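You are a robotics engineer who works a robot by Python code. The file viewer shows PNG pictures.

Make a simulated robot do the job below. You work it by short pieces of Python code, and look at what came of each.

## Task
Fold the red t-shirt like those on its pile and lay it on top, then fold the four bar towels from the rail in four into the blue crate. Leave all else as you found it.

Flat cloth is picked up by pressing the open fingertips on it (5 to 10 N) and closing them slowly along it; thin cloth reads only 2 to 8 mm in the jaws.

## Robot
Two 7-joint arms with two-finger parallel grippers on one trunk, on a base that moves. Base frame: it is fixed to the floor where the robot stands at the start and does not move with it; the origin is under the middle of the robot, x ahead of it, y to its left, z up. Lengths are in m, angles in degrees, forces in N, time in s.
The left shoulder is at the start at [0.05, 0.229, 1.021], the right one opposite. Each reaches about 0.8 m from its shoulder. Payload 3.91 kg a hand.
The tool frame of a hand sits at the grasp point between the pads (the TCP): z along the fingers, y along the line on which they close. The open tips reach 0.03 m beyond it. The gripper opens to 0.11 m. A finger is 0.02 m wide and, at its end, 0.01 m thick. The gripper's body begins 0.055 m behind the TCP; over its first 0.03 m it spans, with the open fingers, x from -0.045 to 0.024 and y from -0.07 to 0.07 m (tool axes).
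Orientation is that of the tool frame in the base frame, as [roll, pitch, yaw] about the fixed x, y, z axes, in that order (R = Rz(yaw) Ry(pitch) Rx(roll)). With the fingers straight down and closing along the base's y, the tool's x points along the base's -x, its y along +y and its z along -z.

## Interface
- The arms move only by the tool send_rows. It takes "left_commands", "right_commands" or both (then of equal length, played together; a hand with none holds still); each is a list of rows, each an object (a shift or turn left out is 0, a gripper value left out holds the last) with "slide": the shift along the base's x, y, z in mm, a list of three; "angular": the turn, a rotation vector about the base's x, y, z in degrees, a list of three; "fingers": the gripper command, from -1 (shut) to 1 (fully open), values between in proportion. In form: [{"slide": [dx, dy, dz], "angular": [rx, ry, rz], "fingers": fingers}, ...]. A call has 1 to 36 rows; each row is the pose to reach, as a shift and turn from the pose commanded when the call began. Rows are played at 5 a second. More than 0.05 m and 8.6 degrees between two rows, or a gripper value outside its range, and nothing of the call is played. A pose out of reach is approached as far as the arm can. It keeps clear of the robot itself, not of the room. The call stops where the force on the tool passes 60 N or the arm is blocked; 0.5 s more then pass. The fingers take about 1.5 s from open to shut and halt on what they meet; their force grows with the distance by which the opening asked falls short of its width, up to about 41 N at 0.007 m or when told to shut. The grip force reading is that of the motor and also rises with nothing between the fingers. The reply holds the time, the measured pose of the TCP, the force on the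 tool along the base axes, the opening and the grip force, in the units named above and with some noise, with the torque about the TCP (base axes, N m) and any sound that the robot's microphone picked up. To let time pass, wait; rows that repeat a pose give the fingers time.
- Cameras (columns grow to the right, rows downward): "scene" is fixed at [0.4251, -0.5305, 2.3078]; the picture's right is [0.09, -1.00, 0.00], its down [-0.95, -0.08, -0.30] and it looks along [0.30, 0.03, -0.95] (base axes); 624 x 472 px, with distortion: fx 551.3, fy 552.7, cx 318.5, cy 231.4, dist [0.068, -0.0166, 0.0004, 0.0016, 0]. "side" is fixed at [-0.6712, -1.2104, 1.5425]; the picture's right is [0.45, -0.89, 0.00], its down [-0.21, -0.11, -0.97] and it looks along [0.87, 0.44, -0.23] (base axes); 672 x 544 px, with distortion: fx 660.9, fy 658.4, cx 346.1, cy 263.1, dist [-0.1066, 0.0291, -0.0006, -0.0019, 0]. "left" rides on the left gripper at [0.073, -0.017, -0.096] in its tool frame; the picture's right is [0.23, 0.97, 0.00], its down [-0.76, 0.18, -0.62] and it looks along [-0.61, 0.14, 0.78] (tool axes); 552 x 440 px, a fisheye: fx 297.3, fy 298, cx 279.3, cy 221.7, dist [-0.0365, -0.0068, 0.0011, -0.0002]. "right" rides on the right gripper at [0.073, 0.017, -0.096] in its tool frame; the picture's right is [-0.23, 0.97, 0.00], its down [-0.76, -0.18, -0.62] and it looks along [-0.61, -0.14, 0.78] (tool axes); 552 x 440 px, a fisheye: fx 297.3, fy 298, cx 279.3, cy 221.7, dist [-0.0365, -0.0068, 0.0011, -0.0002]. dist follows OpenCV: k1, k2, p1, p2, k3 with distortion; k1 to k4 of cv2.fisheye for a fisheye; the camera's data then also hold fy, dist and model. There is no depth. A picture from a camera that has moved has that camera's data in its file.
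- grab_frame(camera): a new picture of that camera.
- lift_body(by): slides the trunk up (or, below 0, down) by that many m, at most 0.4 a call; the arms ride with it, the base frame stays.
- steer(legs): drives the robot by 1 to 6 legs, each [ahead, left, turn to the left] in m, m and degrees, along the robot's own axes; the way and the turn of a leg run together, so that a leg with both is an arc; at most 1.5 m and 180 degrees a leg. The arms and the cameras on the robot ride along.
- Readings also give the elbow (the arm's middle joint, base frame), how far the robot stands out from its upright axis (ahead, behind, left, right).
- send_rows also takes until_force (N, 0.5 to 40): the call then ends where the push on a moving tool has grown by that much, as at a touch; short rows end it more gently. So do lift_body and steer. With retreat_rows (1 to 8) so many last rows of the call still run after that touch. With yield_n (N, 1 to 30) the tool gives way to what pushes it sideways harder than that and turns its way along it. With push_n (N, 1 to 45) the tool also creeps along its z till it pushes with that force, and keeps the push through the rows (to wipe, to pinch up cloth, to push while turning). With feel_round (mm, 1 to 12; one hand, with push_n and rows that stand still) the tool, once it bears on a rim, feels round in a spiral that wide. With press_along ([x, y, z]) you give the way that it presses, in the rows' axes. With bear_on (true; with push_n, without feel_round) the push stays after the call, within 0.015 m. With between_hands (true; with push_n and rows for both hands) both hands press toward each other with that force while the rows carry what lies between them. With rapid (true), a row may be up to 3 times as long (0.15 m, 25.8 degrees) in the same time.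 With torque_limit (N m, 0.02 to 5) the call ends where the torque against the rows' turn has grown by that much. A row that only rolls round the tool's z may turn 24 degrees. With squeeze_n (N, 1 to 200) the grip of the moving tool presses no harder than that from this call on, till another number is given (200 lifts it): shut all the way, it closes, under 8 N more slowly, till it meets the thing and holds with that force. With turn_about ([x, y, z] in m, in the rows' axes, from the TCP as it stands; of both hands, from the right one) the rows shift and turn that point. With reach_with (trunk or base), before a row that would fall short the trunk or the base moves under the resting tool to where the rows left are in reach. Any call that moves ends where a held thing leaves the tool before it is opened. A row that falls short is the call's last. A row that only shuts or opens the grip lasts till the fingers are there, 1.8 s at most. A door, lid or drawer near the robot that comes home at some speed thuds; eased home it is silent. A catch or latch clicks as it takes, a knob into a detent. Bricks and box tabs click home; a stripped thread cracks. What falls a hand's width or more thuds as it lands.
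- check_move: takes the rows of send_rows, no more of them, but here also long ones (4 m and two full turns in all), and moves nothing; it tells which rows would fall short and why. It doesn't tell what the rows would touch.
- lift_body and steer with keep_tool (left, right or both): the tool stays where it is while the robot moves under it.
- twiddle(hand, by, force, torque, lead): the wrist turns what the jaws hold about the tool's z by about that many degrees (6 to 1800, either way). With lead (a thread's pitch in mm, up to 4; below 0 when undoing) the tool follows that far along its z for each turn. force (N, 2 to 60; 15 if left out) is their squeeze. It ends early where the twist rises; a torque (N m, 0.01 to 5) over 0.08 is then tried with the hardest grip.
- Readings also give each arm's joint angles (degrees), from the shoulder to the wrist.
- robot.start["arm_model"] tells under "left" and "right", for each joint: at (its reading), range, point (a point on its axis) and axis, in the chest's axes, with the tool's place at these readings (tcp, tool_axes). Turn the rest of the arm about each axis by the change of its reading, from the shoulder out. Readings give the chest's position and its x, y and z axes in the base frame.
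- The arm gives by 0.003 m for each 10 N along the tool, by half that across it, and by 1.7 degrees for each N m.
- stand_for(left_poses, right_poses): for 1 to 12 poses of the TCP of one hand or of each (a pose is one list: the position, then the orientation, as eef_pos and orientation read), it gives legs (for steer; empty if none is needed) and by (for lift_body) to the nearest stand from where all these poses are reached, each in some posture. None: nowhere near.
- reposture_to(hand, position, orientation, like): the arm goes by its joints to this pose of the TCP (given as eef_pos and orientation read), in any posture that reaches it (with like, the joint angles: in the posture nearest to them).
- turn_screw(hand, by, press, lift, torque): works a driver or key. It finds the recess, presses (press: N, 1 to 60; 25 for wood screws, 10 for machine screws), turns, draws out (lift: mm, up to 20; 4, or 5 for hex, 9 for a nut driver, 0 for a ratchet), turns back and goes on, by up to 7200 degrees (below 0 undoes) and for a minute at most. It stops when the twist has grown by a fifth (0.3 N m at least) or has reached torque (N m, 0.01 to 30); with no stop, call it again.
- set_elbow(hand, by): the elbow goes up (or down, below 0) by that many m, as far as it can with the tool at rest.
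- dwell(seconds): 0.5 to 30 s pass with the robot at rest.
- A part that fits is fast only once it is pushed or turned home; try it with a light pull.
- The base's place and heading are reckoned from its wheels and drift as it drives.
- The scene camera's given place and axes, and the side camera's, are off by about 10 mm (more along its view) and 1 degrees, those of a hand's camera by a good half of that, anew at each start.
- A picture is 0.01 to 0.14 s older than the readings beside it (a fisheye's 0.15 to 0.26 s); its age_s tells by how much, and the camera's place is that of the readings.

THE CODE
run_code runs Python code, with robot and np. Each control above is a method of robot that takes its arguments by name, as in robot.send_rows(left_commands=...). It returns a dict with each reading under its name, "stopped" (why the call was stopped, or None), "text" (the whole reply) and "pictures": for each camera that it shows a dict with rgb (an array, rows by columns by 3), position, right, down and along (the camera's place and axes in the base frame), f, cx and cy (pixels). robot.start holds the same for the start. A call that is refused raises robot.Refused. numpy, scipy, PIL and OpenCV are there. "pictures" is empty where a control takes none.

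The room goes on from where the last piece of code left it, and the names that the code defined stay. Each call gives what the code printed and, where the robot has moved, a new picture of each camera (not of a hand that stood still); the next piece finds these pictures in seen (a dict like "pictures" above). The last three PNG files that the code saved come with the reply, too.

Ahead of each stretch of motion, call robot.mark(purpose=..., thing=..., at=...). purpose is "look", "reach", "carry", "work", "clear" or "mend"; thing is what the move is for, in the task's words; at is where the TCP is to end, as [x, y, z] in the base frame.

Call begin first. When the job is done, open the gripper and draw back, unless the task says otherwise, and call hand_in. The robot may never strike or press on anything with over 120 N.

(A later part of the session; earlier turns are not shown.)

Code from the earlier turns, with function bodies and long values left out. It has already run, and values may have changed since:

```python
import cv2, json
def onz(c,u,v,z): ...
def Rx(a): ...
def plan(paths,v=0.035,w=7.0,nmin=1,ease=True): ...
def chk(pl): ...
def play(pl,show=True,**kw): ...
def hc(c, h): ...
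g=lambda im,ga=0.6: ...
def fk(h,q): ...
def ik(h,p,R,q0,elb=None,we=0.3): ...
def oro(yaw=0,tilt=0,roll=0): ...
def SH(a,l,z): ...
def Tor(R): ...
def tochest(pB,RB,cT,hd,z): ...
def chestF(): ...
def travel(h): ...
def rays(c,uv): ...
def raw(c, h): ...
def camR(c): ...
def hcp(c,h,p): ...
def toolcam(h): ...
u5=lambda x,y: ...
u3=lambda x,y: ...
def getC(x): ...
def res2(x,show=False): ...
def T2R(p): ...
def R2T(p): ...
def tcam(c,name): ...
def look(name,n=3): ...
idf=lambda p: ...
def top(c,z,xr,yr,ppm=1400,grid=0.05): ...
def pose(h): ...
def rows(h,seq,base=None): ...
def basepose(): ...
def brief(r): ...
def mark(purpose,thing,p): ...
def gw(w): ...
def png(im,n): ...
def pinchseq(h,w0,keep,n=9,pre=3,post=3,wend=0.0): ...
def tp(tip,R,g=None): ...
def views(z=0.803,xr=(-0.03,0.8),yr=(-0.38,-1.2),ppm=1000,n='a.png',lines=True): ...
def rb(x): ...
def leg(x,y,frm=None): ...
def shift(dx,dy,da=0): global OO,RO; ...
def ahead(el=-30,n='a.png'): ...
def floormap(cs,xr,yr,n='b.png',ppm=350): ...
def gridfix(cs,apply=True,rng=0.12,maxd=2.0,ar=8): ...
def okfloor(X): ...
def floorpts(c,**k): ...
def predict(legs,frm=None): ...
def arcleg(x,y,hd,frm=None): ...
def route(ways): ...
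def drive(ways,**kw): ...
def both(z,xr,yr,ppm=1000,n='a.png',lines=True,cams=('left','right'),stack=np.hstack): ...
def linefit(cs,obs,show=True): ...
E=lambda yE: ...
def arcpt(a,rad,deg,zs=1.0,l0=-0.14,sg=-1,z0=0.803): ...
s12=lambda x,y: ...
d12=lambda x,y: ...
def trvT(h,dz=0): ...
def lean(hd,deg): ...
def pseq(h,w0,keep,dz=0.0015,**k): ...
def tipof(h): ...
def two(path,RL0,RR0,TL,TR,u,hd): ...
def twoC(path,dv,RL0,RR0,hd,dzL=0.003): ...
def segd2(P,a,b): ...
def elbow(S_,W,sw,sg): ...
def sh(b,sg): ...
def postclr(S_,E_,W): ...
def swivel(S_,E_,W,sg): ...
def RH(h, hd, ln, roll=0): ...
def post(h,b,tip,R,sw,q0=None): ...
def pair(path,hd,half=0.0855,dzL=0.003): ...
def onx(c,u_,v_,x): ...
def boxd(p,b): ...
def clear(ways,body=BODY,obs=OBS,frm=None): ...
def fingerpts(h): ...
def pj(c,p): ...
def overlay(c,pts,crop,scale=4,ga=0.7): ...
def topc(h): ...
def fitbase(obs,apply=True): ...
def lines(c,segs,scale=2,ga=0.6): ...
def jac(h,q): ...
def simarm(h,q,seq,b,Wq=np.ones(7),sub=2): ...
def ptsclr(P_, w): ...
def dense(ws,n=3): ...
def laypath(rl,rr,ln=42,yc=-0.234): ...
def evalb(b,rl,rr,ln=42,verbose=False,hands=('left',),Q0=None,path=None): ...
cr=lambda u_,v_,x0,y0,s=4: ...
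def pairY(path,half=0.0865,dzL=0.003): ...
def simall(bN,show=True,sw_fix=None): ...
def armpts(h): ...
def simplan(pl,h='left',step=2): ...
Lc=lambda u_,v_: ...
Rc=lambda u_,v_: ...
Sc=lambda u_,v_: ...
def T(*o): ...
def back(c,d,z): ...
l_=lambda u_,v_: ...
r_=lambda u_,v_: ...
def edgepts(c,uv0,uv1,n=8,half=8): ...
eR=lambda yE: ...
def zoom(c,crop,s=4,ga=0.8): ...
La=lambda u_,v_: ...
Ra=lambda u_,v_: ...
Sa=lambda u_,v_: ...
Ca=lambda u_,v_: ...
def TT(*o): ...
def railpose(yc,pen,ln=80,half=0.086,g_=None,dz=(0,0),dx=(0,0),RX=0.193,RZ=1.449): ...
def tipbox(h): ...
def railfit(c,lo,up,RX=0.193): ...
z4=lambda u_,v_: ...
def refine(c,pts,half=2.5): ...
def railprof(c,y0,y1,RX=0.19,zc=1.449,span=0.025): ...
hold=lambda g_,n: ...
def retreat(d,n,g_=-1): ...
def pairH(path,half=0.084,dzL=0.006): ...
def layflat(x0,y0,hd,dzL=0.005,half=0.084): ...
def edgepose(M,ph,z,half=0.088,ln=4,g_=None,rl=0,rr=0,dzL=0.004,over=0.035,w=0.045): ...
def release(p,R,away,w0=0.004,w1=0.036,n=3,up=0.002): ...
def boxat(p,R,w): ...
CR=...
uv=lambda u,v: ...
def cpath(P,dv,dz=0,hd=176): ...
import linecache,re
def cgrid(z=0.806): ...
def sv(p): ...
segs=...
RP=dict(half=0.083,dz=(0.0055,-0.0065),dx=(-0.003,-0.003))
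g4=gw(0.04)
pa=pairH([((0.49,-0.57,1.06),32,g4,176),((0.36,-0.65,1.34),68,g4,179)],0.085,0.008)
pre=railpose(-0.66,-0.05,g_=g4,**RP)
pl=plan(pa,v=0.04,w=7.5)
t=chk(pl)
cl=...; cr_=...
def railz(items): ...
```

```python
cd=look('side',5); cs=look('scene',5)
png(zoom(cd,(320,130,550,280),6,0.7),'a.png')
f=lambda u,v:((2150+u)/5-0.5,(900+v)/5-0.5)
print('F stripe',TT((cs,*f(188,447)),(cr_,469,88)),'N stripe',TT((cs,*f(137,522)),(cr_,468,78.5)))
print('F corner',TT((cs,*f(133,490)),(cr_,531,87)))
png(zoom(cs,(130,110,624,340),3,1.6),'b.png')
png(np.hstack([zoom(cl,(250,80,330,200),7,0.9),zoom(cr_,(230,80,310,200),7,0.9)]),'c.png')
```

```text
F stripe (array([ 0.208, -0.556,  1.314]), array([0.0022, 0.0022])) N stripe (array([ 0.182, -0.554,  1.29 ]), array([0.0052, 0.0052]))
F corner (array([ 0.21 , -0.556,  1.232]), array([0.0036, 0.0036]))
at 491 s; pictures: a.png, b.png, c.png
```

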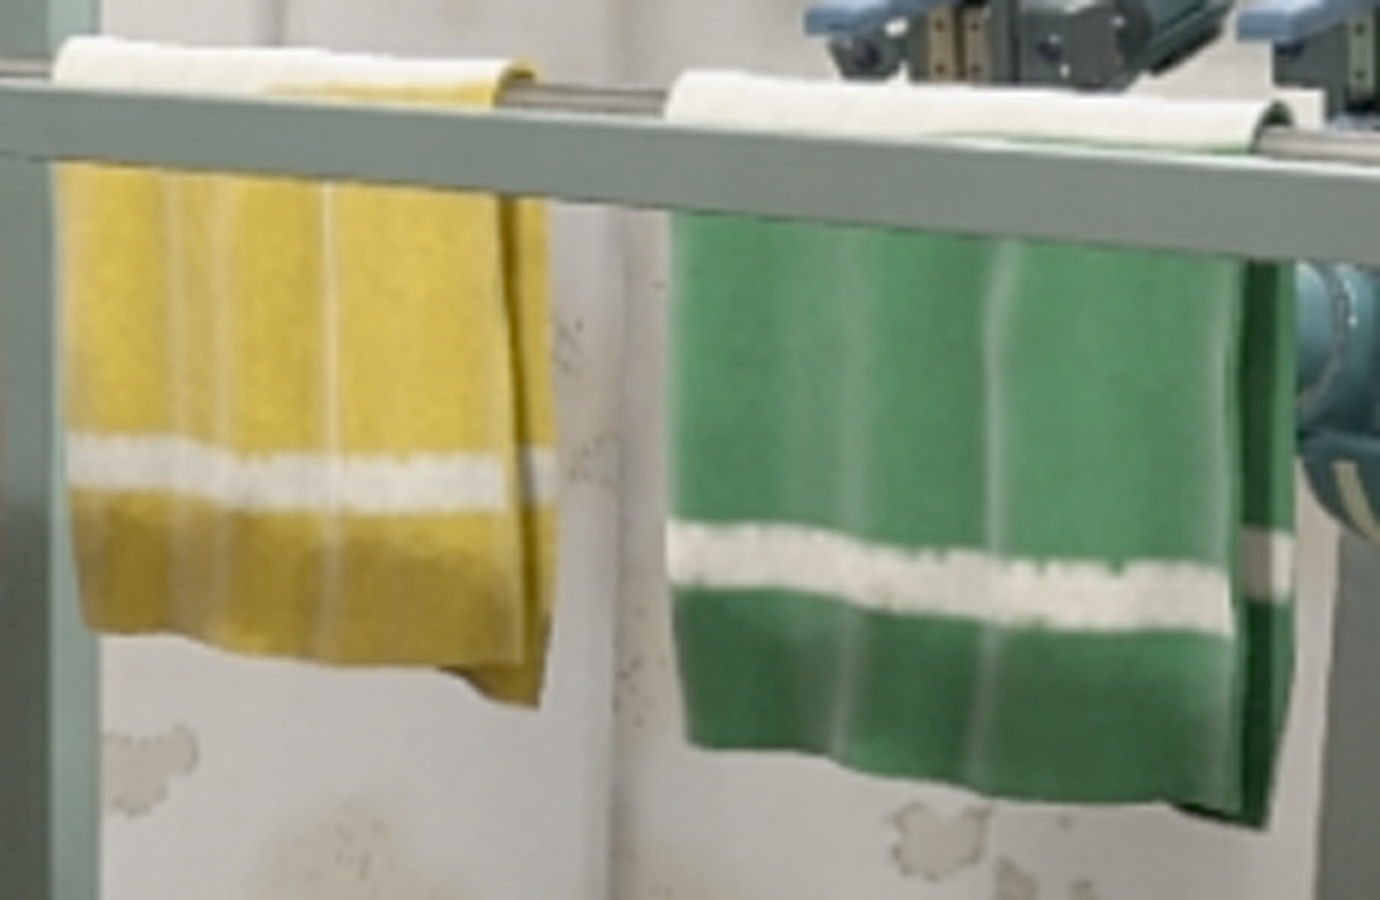

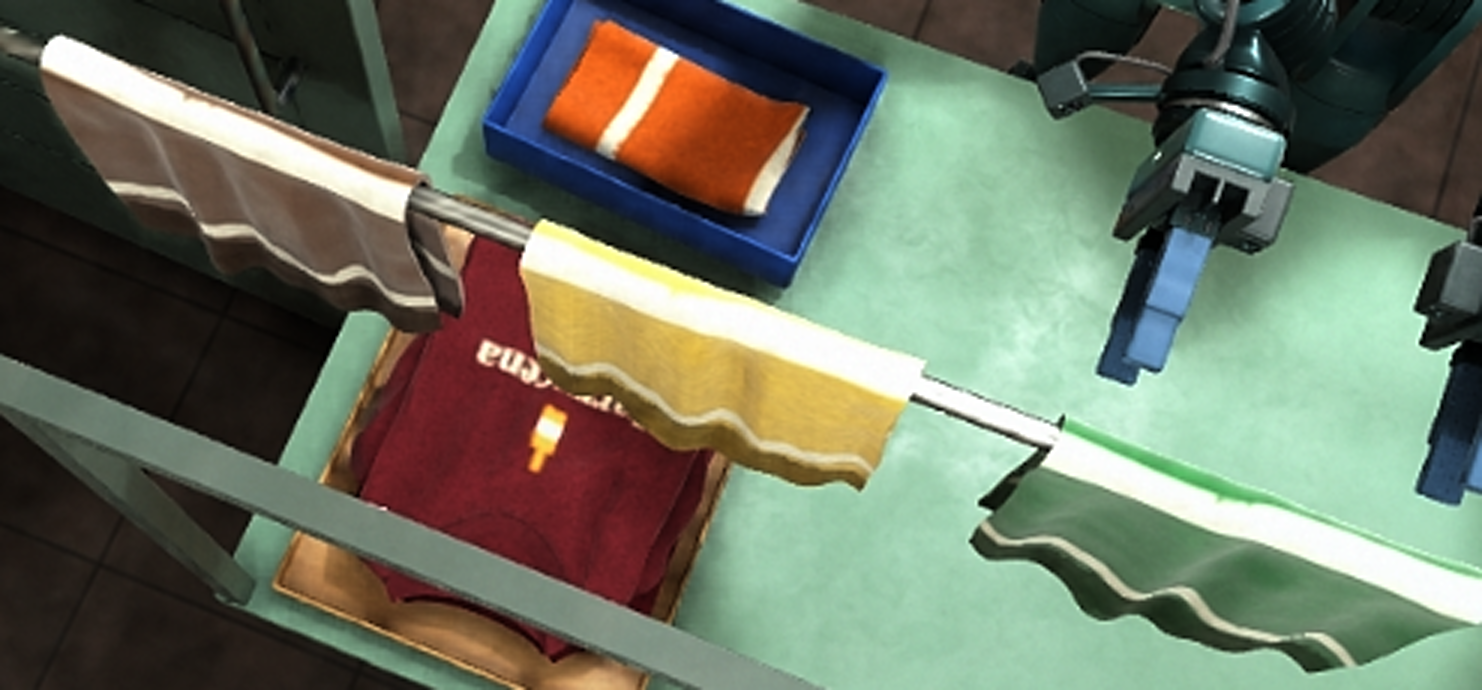

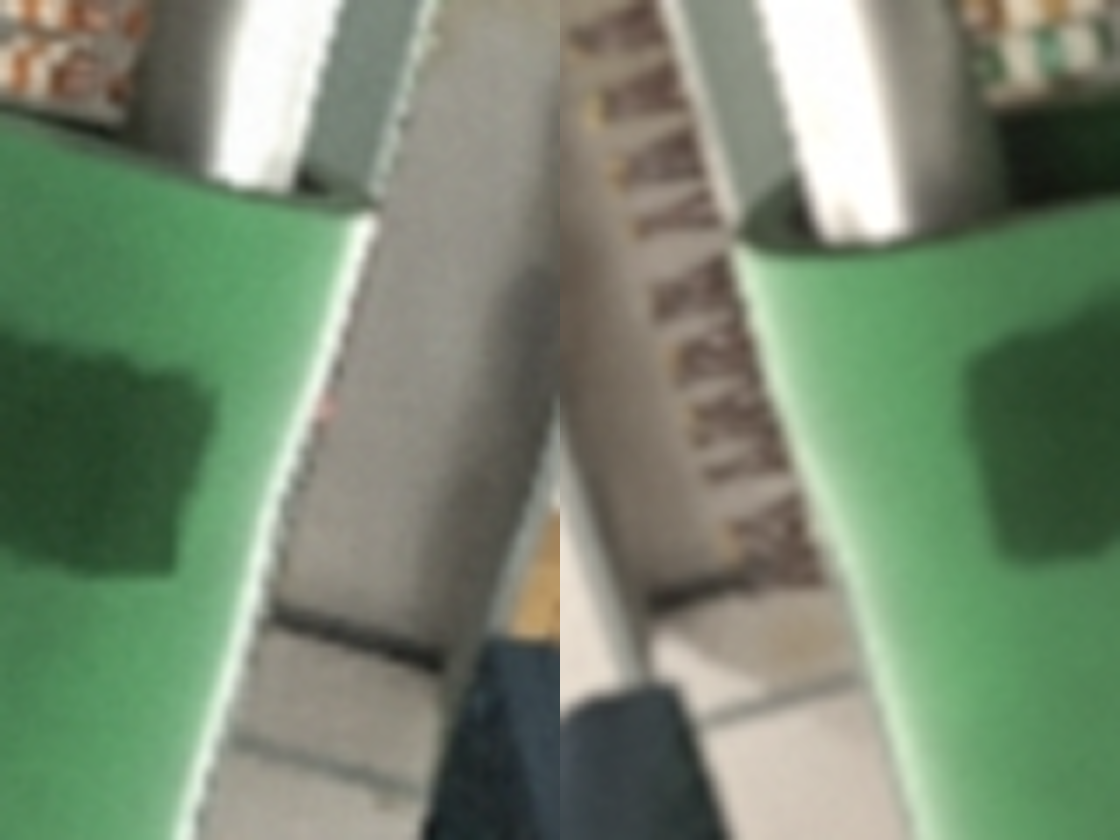

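```python
def railins(yl,yr,penl,penr,dz,dx,ln=80):
    out={}
    for h,y,pen,i in (('left',yl,penl,0),('right',yr,penr,1)):
        R=RH(h,180,ln); out[h]=tp(np.array([0.193+dx[i],y,1.449+dz[i]])+pen*R[:,2],R,None)
    return out
ins=railins(-0.7435,-0.580,0.015,0.017,(0.003,-0.004),(0.001,-0.002))
mark('reach','green bar towel',ins['left'][0])
r=play(plan({h:[ins[h]] for h in ins},v=0.008,ease=False),until_force=7,show=False); print(r['stopped'])
if not r['stopped']: r=play(hold(-1,3),squeeze_n=10)
else: brief(r)
cl=look('left',2); cr_=look('right',2)
png(np.hstack([zoom(cl,(100,0,400,280),3,.7),zoom(cr_,(150,0,450,280),3,.7)]),'a.png')
```

```text
None
t=496.7 stop=None
 l T[ 0.2094 -0.7432  1.4545] rpyT[100.    0.  -89.9] F[ 0.1 -0.1 -1.7] w=0.0216 gf=7.5 elbT[ 0.61 -0.94  1.4 ] q[112, 7, -91, 49, 42, -53, -29]
 r T[ 0.2038 -0.5802  1.4468] rpyT[-100.4   -0.1   89.6] F[ 8.2  0.  -5. ] w=0.0219 gf=8.5 elbT[ 0.62 -0.43  1.36] q[102, 10, -70, 49, 34, -51, -44]
 baseT [  0.956  -0.71  177.157   1.283] out [0.79, 0.3, 0.31, 0.34]
 left joints allow a turn about the tool's z of: [150.0, -250.0] | right joints allow a turn about the tool's z of: [260.0, -140.0] | stops so far: 2
at 497 s; pictures: scene, right, left, side, a.png
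```

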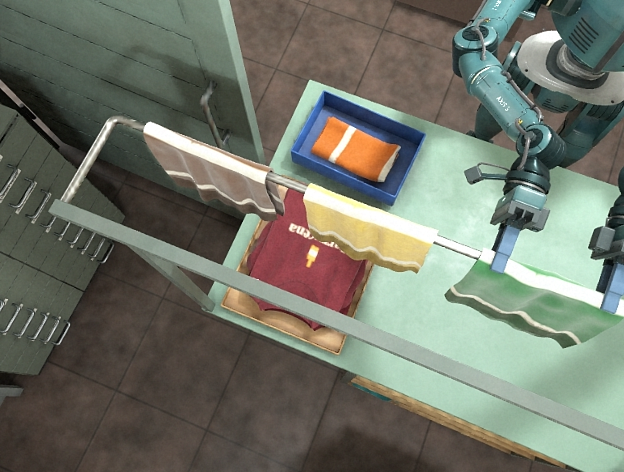

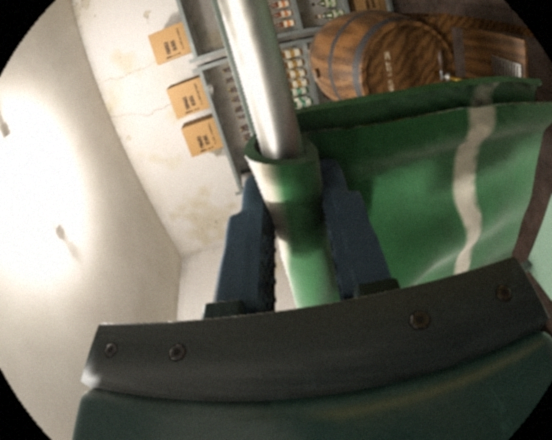

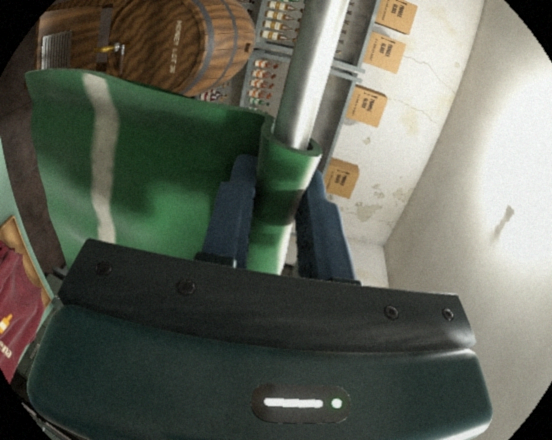

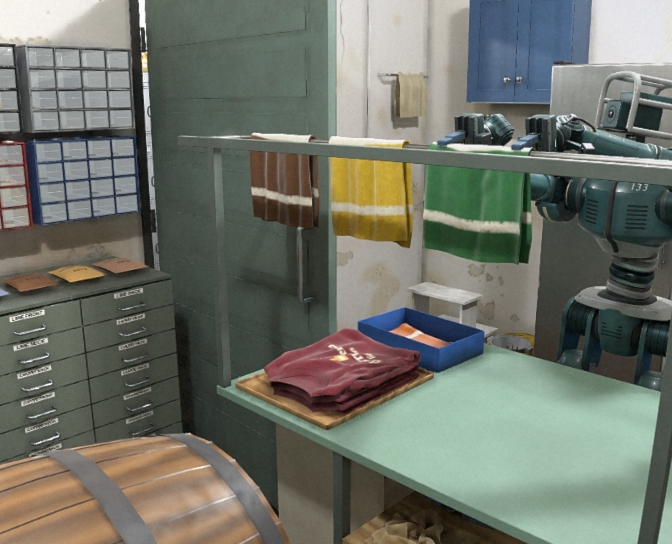

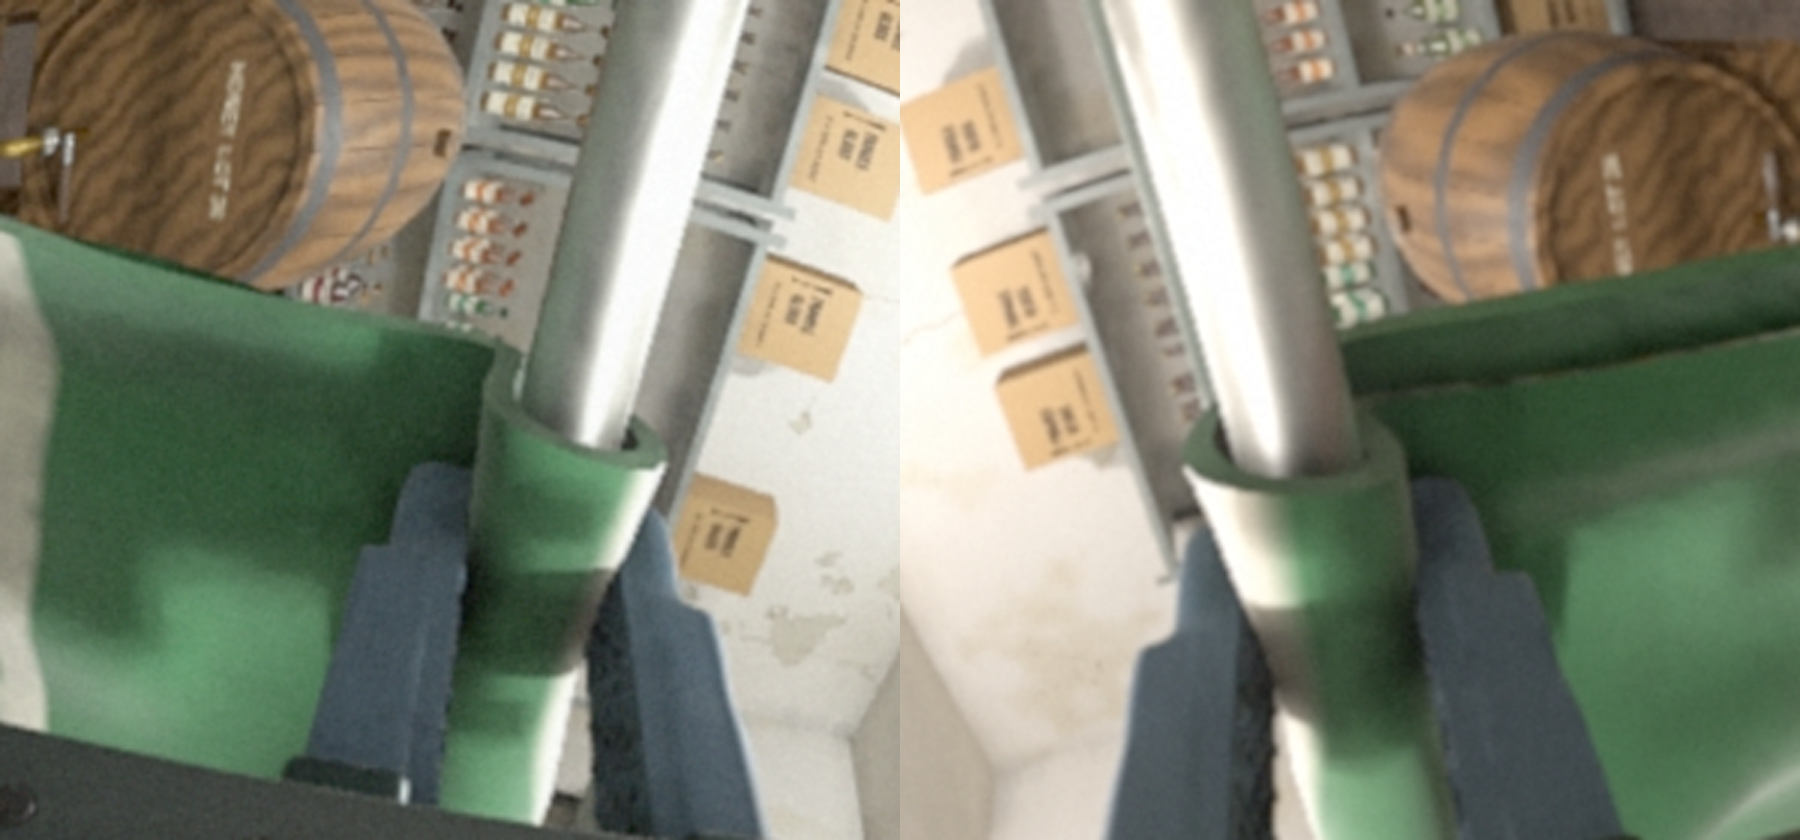

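```python
mark('carry','green bar towel',(0.63,-0.66,0.85))
pl=retreat(0.042,19)
for h in pl: pl[h]+=[pl[h][-1]]
r=play(pl)
cl=look('left',2); cr_=look('right',2)
png(np.hstack([zoom(cl,(100,0,400,280),3,.7),zoom(cr_,(150,0,450,280),3,.7)]),'a.png')
```

```text
t=501.4 stop=None
 l T[ 0.2504 -0.7431  1.4619] rpyT[100.3  -0.2 -89.8] F[ 0.1 -0.4 -1.5] w=0.0072 gf=14.8 elbT[ 0.61 -0.97  1.41] q[115, 13, -92, 63, 41, -61, -23]
 r T[ 0.2448 -0.5808  1.4559] rpyT[-100.1    0.1   89.7] F[ 2.9 -0.1 -3. ] w=0.0120 gf=8.2 elbT[ 0.63 -0.4   1.35] q[102, 16, -69, 64, 32, -60, -40]
 baseT [  0.956  -0.71  177.162   1.284] out [0.75, 0.3, 0.34, 0.37]
 left joints allow a turn about the tool's z of: [170.0, -250.0] | right joints allow a turn about the tool's z of: [260.0, -160.0] | stops so far: 2
at 501 s; pictures: scene, right, left, side, a.png
```

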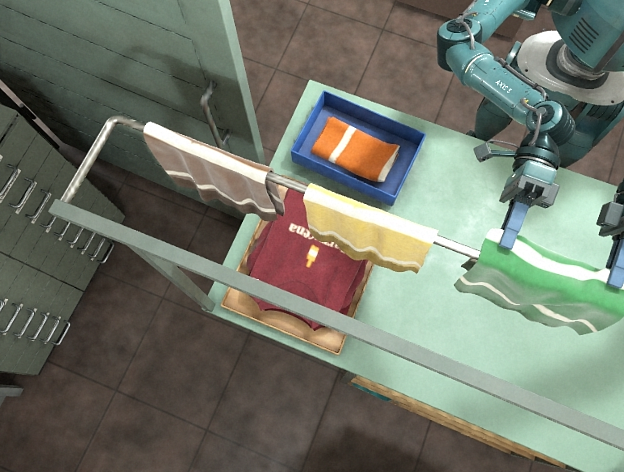

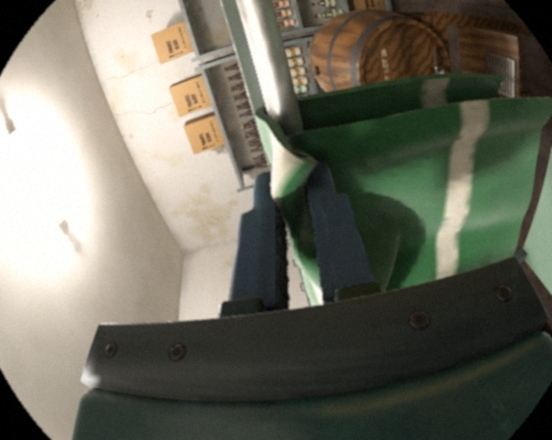

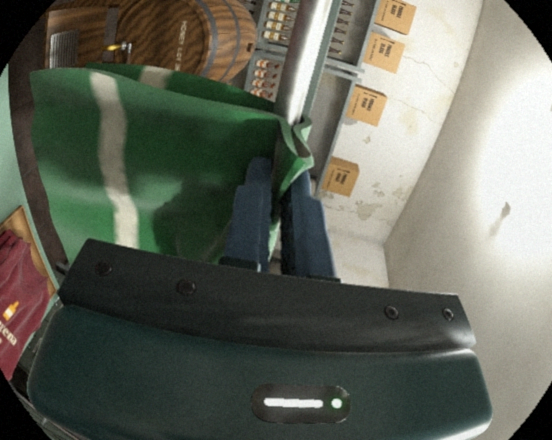

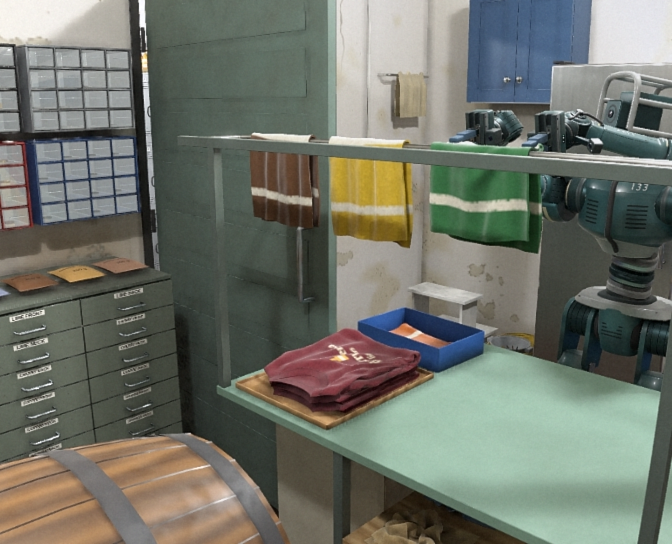

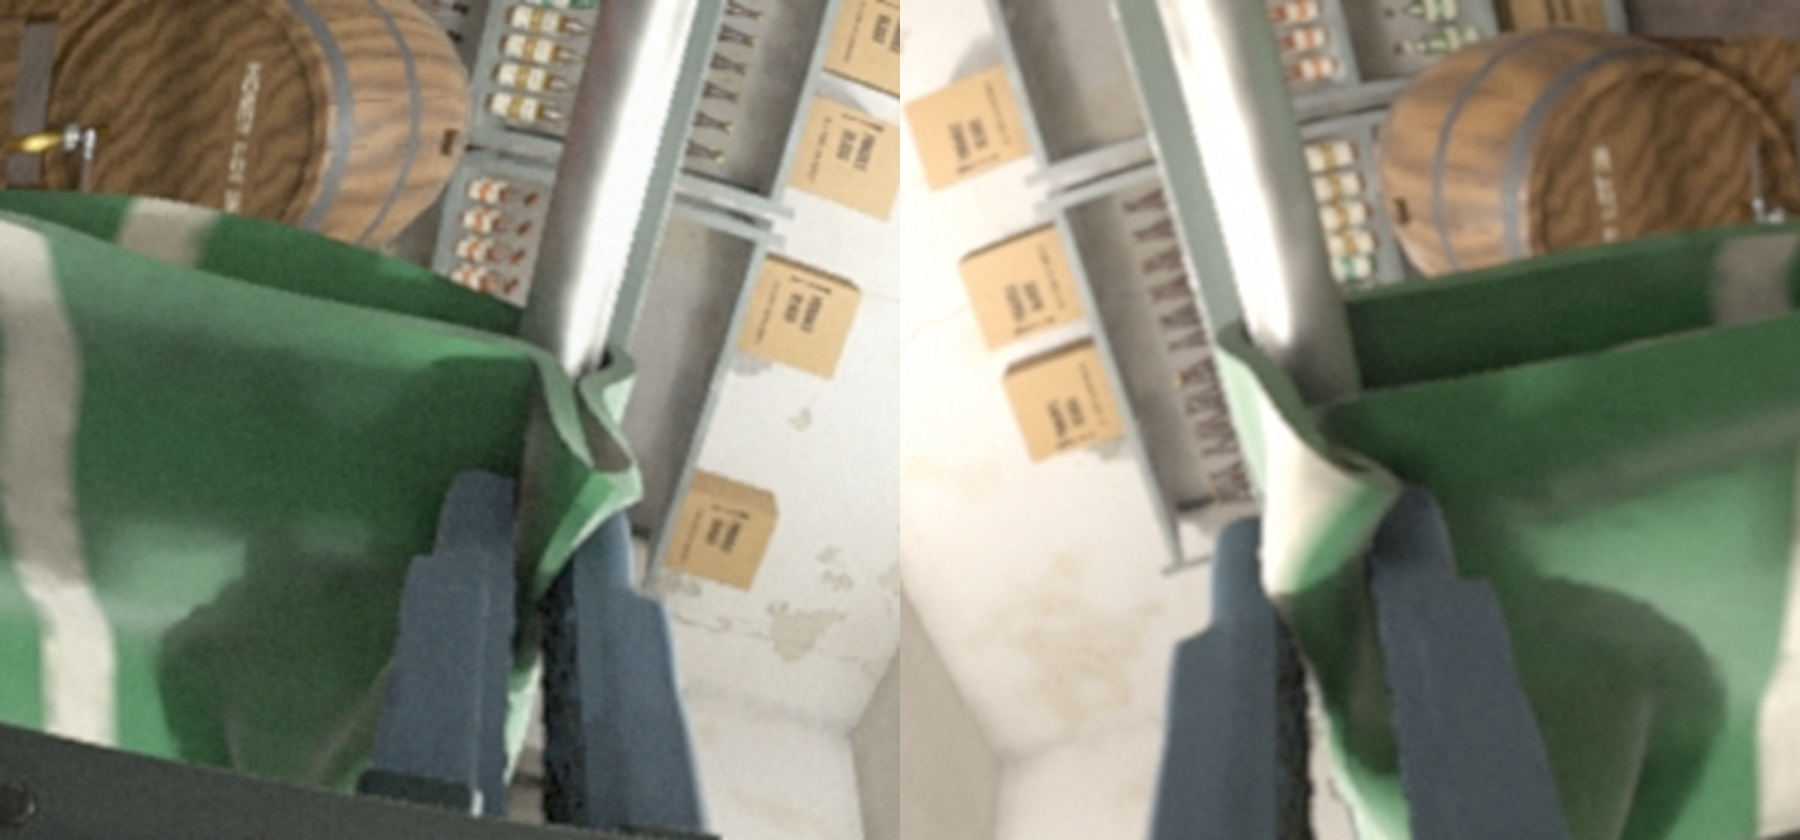

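```python
c0=(tipof('left')+tipof('right'))/2; print(c0)
pl=plan(pairH([((0.31,c0[1],1.425),80,None,180),((0.42,c0[1]-0.01,1.34),78,None,180),((0.44,-0.715,1.20),68,None,179),((0.43,-0.735,1.08),55,None,178)],half=0.082,dzL=0.006),v=0.028,w=5)
t=chk(pl); print(len(pl['left']),t)
if t.startswith('every'): r=play(pl)
cl=look('left',2); cr_=look('right',2); cd=look('side',3)
png(zoom(cd,(470,240,640,420),5,.7),'a.png')
```

```text
[ 0.2181 -0.6619  1.4536]
20 every row is in reach
t=506.4 stop=None
 l T[ 0.4523 -0.8174  1.1033] rpyT[124.7   0.  -92. ] F[ 1.  -0.8 -1. ] w=0.0072 gf=15.4 elbT[ 0.64 -1.11  1.29] q[94, 40, -109, 125, 26, -78, 10]
 r T[ 0.4578 -0.6534  1.0965] rpyT[-125.     0.1   88. ] F[ 2.  -0.1 -2. ] w=0.0120 gf=9.2 elbT[ 0.64 -0.36  1.2 ] q[72, 24, -87, 115, 19, -91, -2]
 baseT [  0.956  -0.71  177.162   1.284] out [0.54, 0.3, 0.48, 0.39]
 left joints allow a turn about the tool's z of: [210.0, -250.0] | right joints allow a turn about the tool's z of: [200.0, -230.0] | stops so far: 2
at 508 s; pictures: scene, right, left, side, a.png
```

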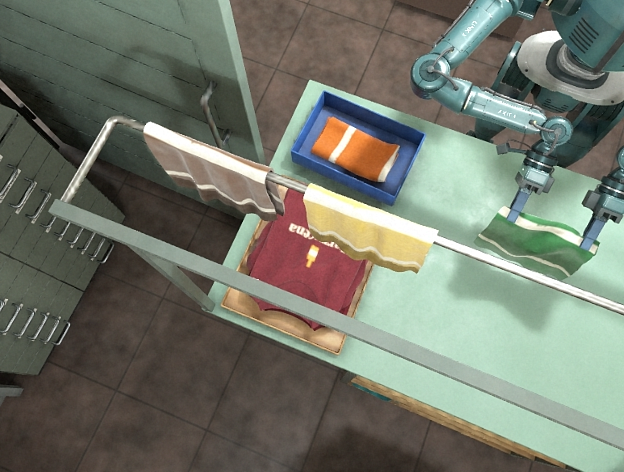

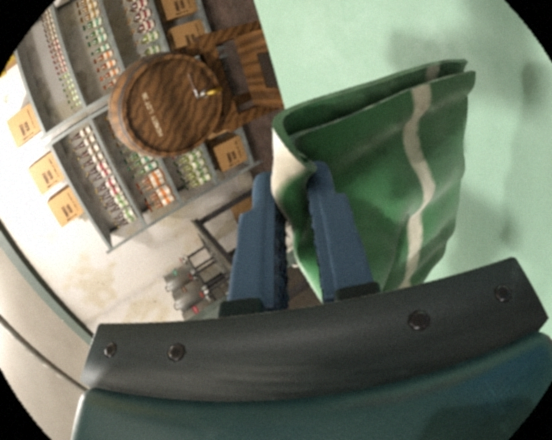

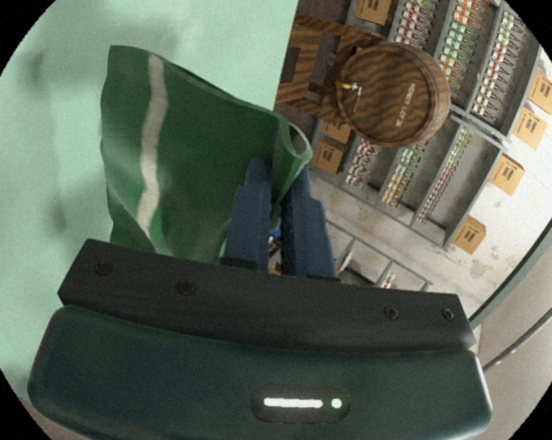

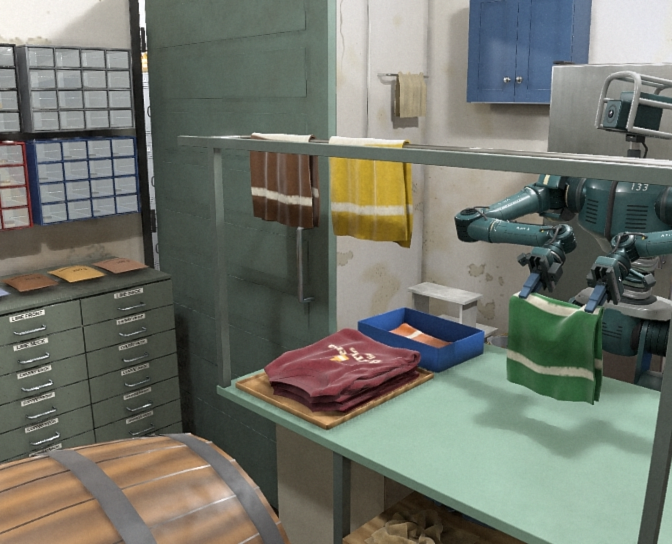

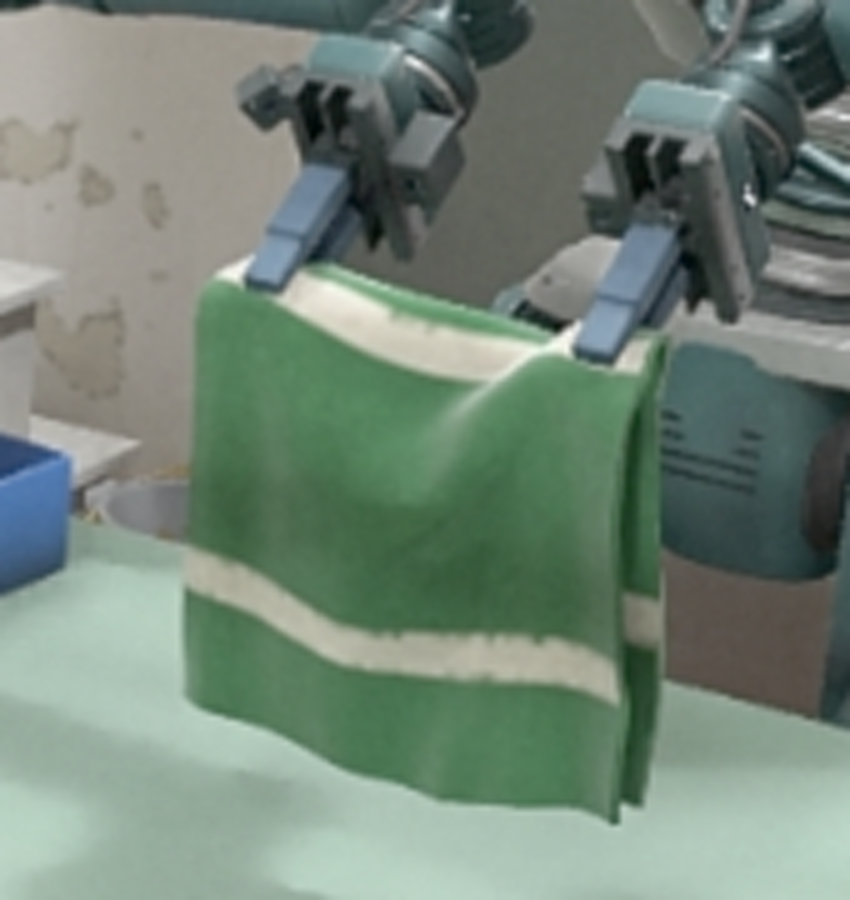

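```python
c0=(tipof('left')+tipof('right'))/2
pl=layflat(c0[0]+0.005,c0[1],178,dzL=0.005,half=0.085); t=chk(pl); print(len(pl['left']),t)
mark('work','green bar towel, laid flat in half',pl['left'][-5][0])
n=len(pl['left'])-4
if t.startswith('every'):
    r=play({h:pl[h][:n] for h in pl},show=False); print(r['stopped'])
    if not r['stopped']:
        mark('clear','green bar towel',pl['left'][-1][0])
        for h in pl: p,R,g_=pl[h][-1]; pl[h]+=[(p+[0.002,0,0.012],R,g_),(p+[0.003,0,0.028],R,g_)]
        r=play({h:pl[h][n:] for h in pl},squeeze_n=200)
cl=look('left',2); cr_=look('right',2); cs=look('scene',3)
png(g(top(cs,0.807,(0.35,0.75),(-0.55,-0.95),1800),.7),'a.png')
png(np.hstack([g(top(c,z,(0.35,0.75),(-0.55,-0.95),1500),.7) for c,z in ((cr_,0.806),(cl,0.811))]),'b.png')
```

```text
21 every row is in reach
None
t=513.9 stop=None
 l T[ 0.6577 -0.8269  0.8921] rpyT[165.1   0.1 -91.7] F[ 0.4 -0.4 -0.1] w=0.0453 gf=0.0 elbT[ 0.65 -1.1   1.19] q[72, 37, -121, 129, 35, -74, 19]
 r T[ 0.6643 -0.6575  0.8862] rpyT[-165.3   -0.1   88. ] F[ 0.9 -0.  -0.7] w=0.0447 gf=0.0 elbT[ 0.7  -0.36  1.09] q[49, 24, -97, 118, 32, -90, 6]
 baseT [  0.956  -0.71  177.162   1.284] out [0.36, 0.3, 0.47, 0.4]
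 left joints allow a turn about the tool's z of: [210.0, -230.0] | right joints allow a turn about the tool's z of: [180.0, -220.0] | stops so far: 2
at 514 s; pictures: scene, right, left, side, a.png, b.png
```

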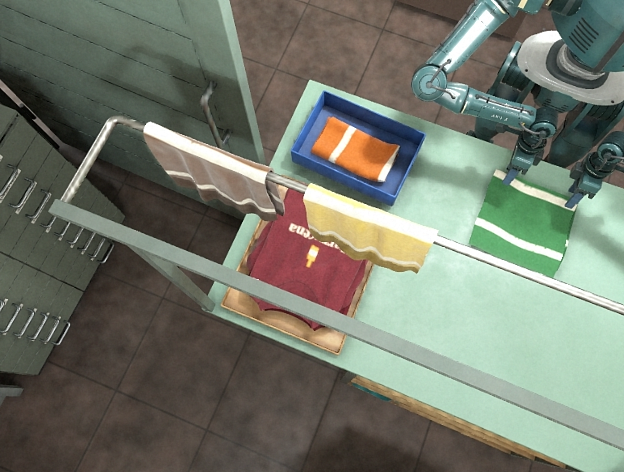

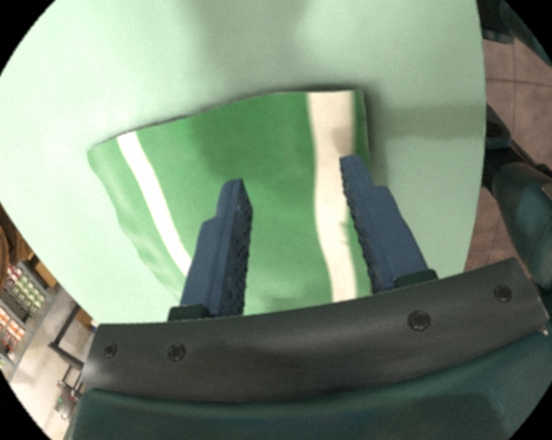

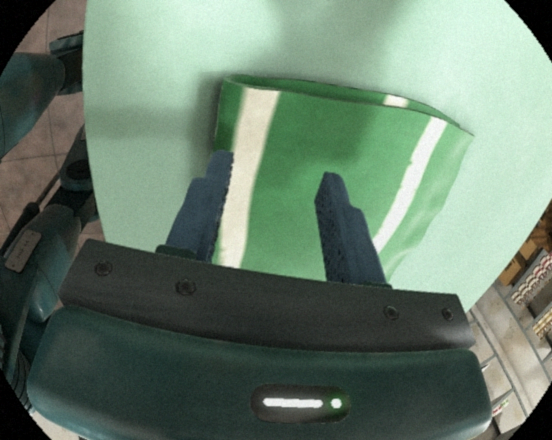

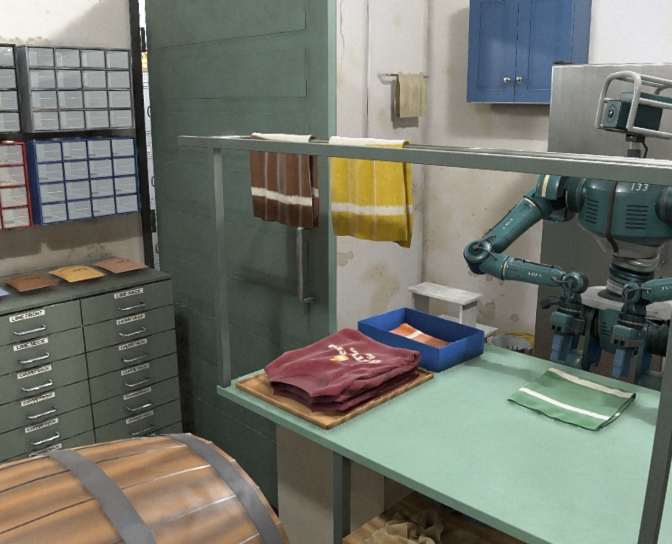

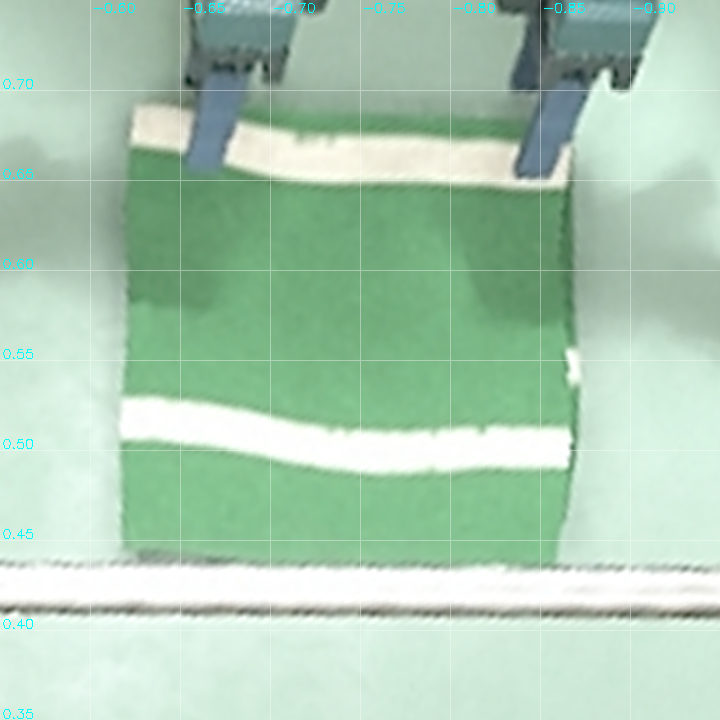

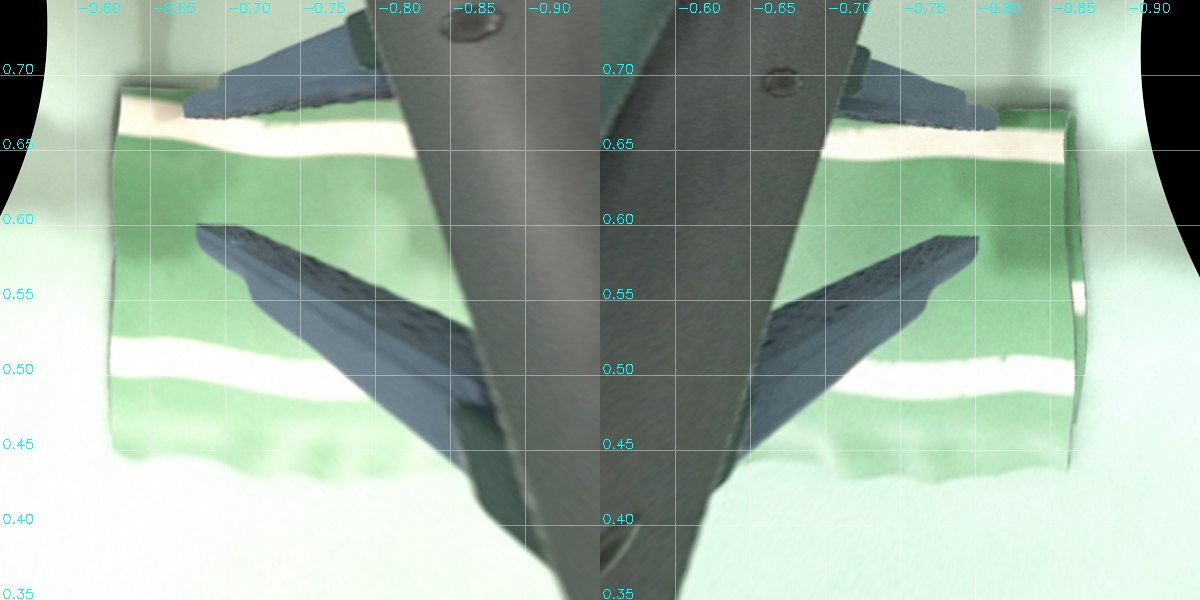

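```python
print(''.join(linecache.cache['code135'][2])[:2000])
cd=look('side',5); png(zoom(cd,(495,355,650,440),8,0.8),'a.png')
png(np.hstack([zoom(cl,(330,70,490,230),5,1.0),zoom(cr_,(70,90,230,250),5,1.0)]),'b.png')
for nm,c,z,pts in (('R',cr_,0.805,[(88,151),(104,190),(119,213),(130,231),(150,262),(117,136),(307,92),(362,90)]),('L',cl,0.811,[(473,135),(455,180),(435,215),(415,250),(445,120),(222,78)])):
    print(nm,[onz(c,*p,z).round(3).tolist() for p in pts])
```

```text
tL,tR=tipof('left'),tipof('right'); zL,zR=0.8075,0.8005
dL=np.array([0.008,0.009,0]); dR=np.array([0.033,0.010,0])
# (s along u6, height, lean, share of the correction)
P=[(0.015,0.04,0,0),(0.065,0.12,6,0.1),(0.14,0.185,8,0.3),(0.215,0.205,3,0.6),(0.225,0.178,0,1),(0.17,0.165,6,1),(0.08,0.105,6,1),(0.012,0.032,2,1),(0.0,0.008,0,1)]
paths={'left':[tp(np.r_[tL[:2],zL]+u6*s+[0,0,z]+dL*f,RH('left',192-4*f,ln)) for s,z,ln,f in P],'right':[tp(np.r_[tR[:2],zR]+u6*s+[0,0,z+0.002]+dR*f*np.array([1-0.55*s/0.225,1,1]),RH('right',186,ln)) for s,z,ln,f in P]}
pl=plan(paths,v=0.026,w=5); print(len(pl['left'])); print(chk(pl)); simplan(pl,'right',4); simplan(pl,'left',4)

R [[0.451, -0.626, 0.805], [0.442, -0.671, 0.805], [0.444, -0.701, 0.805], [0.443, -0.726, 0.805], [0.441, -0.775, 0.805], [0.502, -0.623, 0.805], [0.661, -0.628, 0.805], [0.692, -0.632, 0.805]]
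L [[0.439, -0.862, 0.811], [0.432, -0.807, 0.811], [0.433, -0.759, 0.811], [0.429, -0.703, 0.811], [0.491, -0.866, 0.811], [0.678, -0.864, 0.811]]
at 514 s; pictures: a.png, b.png
```

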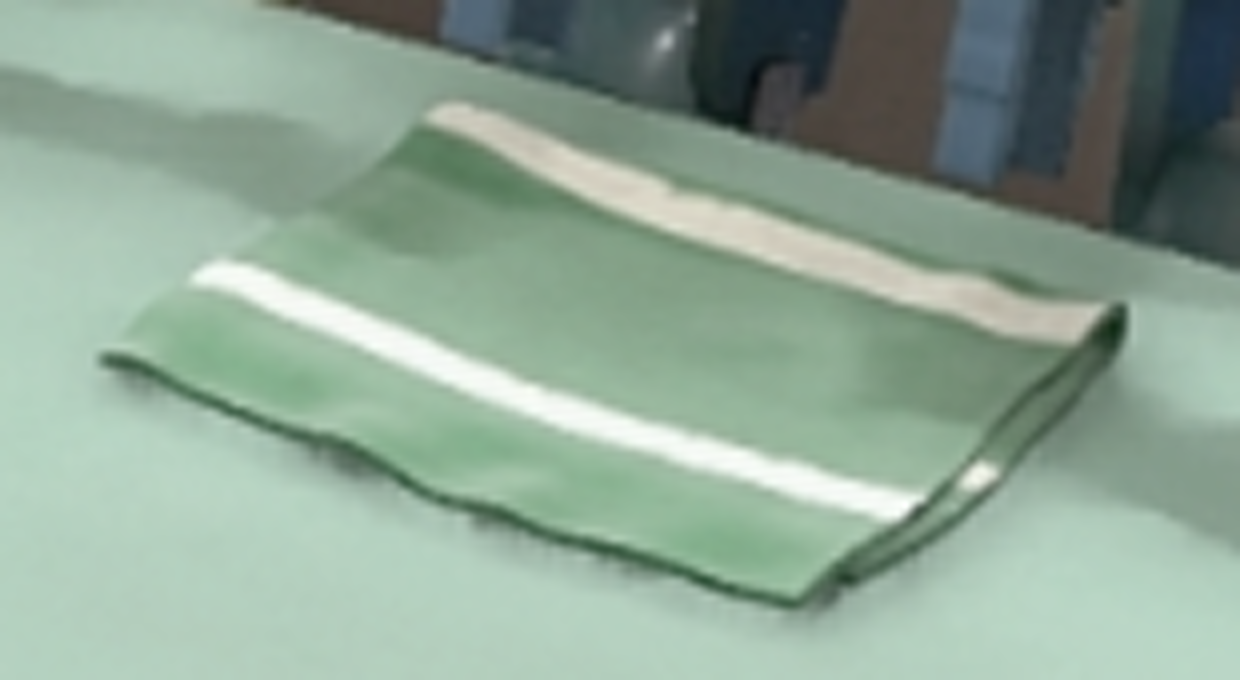

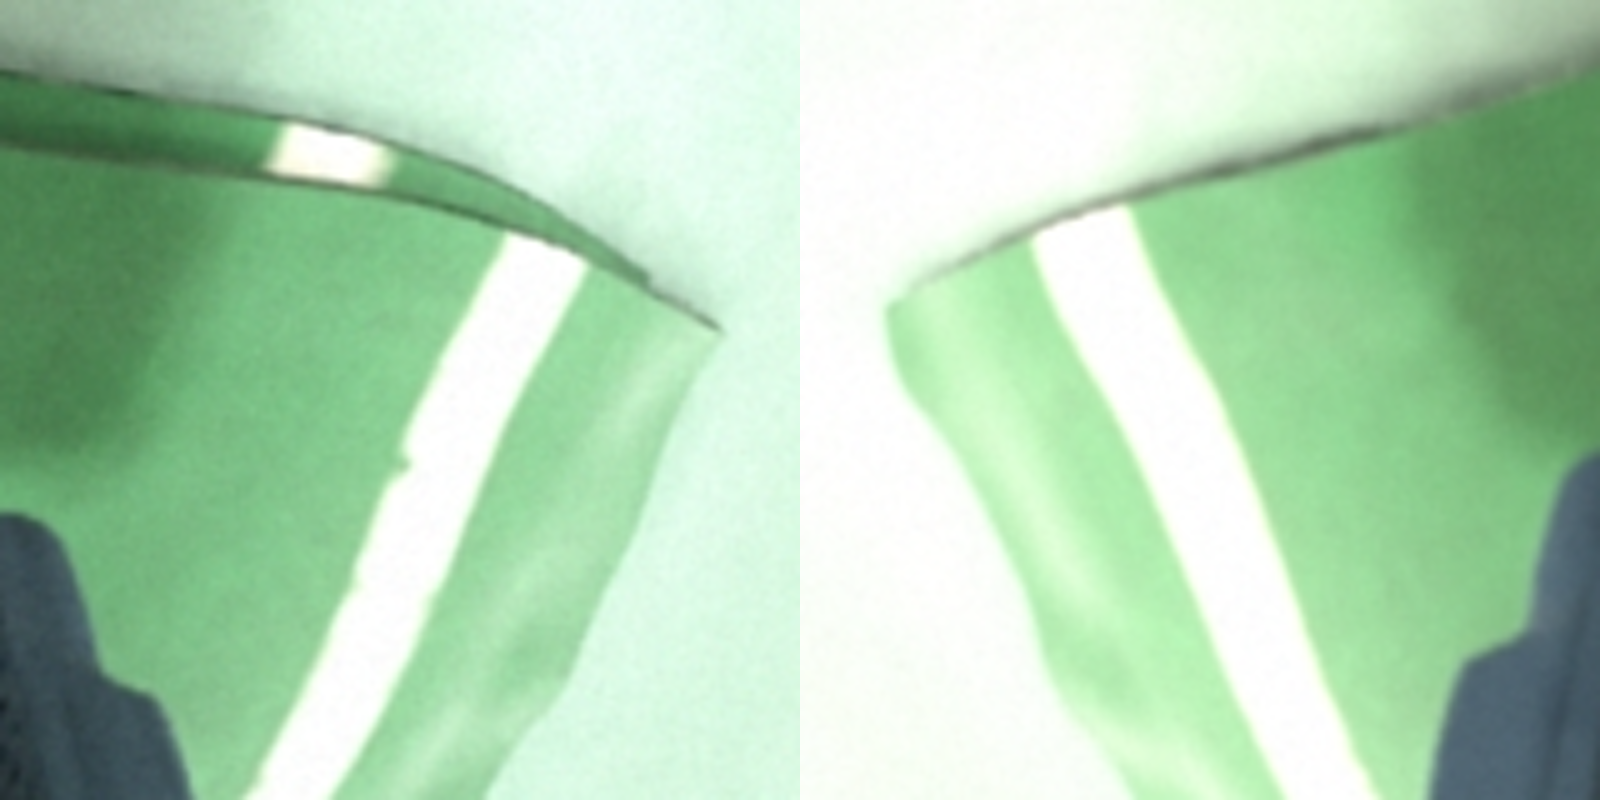

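```python
print(onz(cd,495+795/8,355+603/8,0.802),onz(cd,495+848/8,355+580/8,0.802))
g36=gw(0.036)
pl=plan({'left':[tp((0.55,-0.83,0.868),RH('left',180,5),g36),tp((0.441,-0.832,0.835),RH('left',180,-5),g36)],'right':[tp((0.55,-0.659,0.862),RH('right',178,4),g36),tp((0.445,-0.660,0.83),RH('right',176,-8),g36)]},v=0.03,w=6)
p2={h:pl[h]+[(pl[h][-1][0]-[0,0,0.028],)+pl[h][-1][1:]] for h in pl}
t=chk(p2); print(t)
if t.startswith('every'):
    mark('mend','green bar towel, evening its ends',pl['left'][-1][0]); r=play(pl)
    cl=look('left'); cr_=look('right')
    TL=tp((0.441,-0.832,0.8065),RH('left',180,-5)); TR=tp((0.445,-0.660,0.803),RH('right',176,-8))
    png(lines(cl,boxat(*TL[:2],0.036),3,0.9)[150:900,400:1300],'a.png'); png(lines(cr_,boxat(*TR[:2],0.036),3,0.9)[150:900,400:1300],'b.png')
```

```text
[ 0.4338 -0.86    0.802 ] [ 0.4576 -0.8663  0.802 ]
every row is in reach
t=516.2 stop=None
 l T[ 0.4388 -0.832   0.8647] rpyT[-174.9    0.4  -90.3] F[ 0.4  0.3 -0.4] w=0.0363 gf=0.1 elbT[ 0.61 -1.02  1.19] q[74, 22, -107, 65, 90, -66, -43]
 r T[ 0.4407 -0.6598  0.8597] rpyT[171.9   0.3  86.2] F[ 0.   1.  -0.2] w=0.0357 gf=0.0 elbT[ 0.65 -0.49  1.13] q[61, 0, -80, 42, 69, -80, -47]
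 baseT [  0.956  -0.71  177.162   1.284] out [0.6, 0.3, 0.4, 0.3]
 left joints allow a turn about the tool's z of: [130.0, -210.0] | right joints allow a turn about the tool's z of: [220.0, -120.0] | stops so far: 2
at 516 s; pictures: scene, right, left, side, a.png, b.png
```

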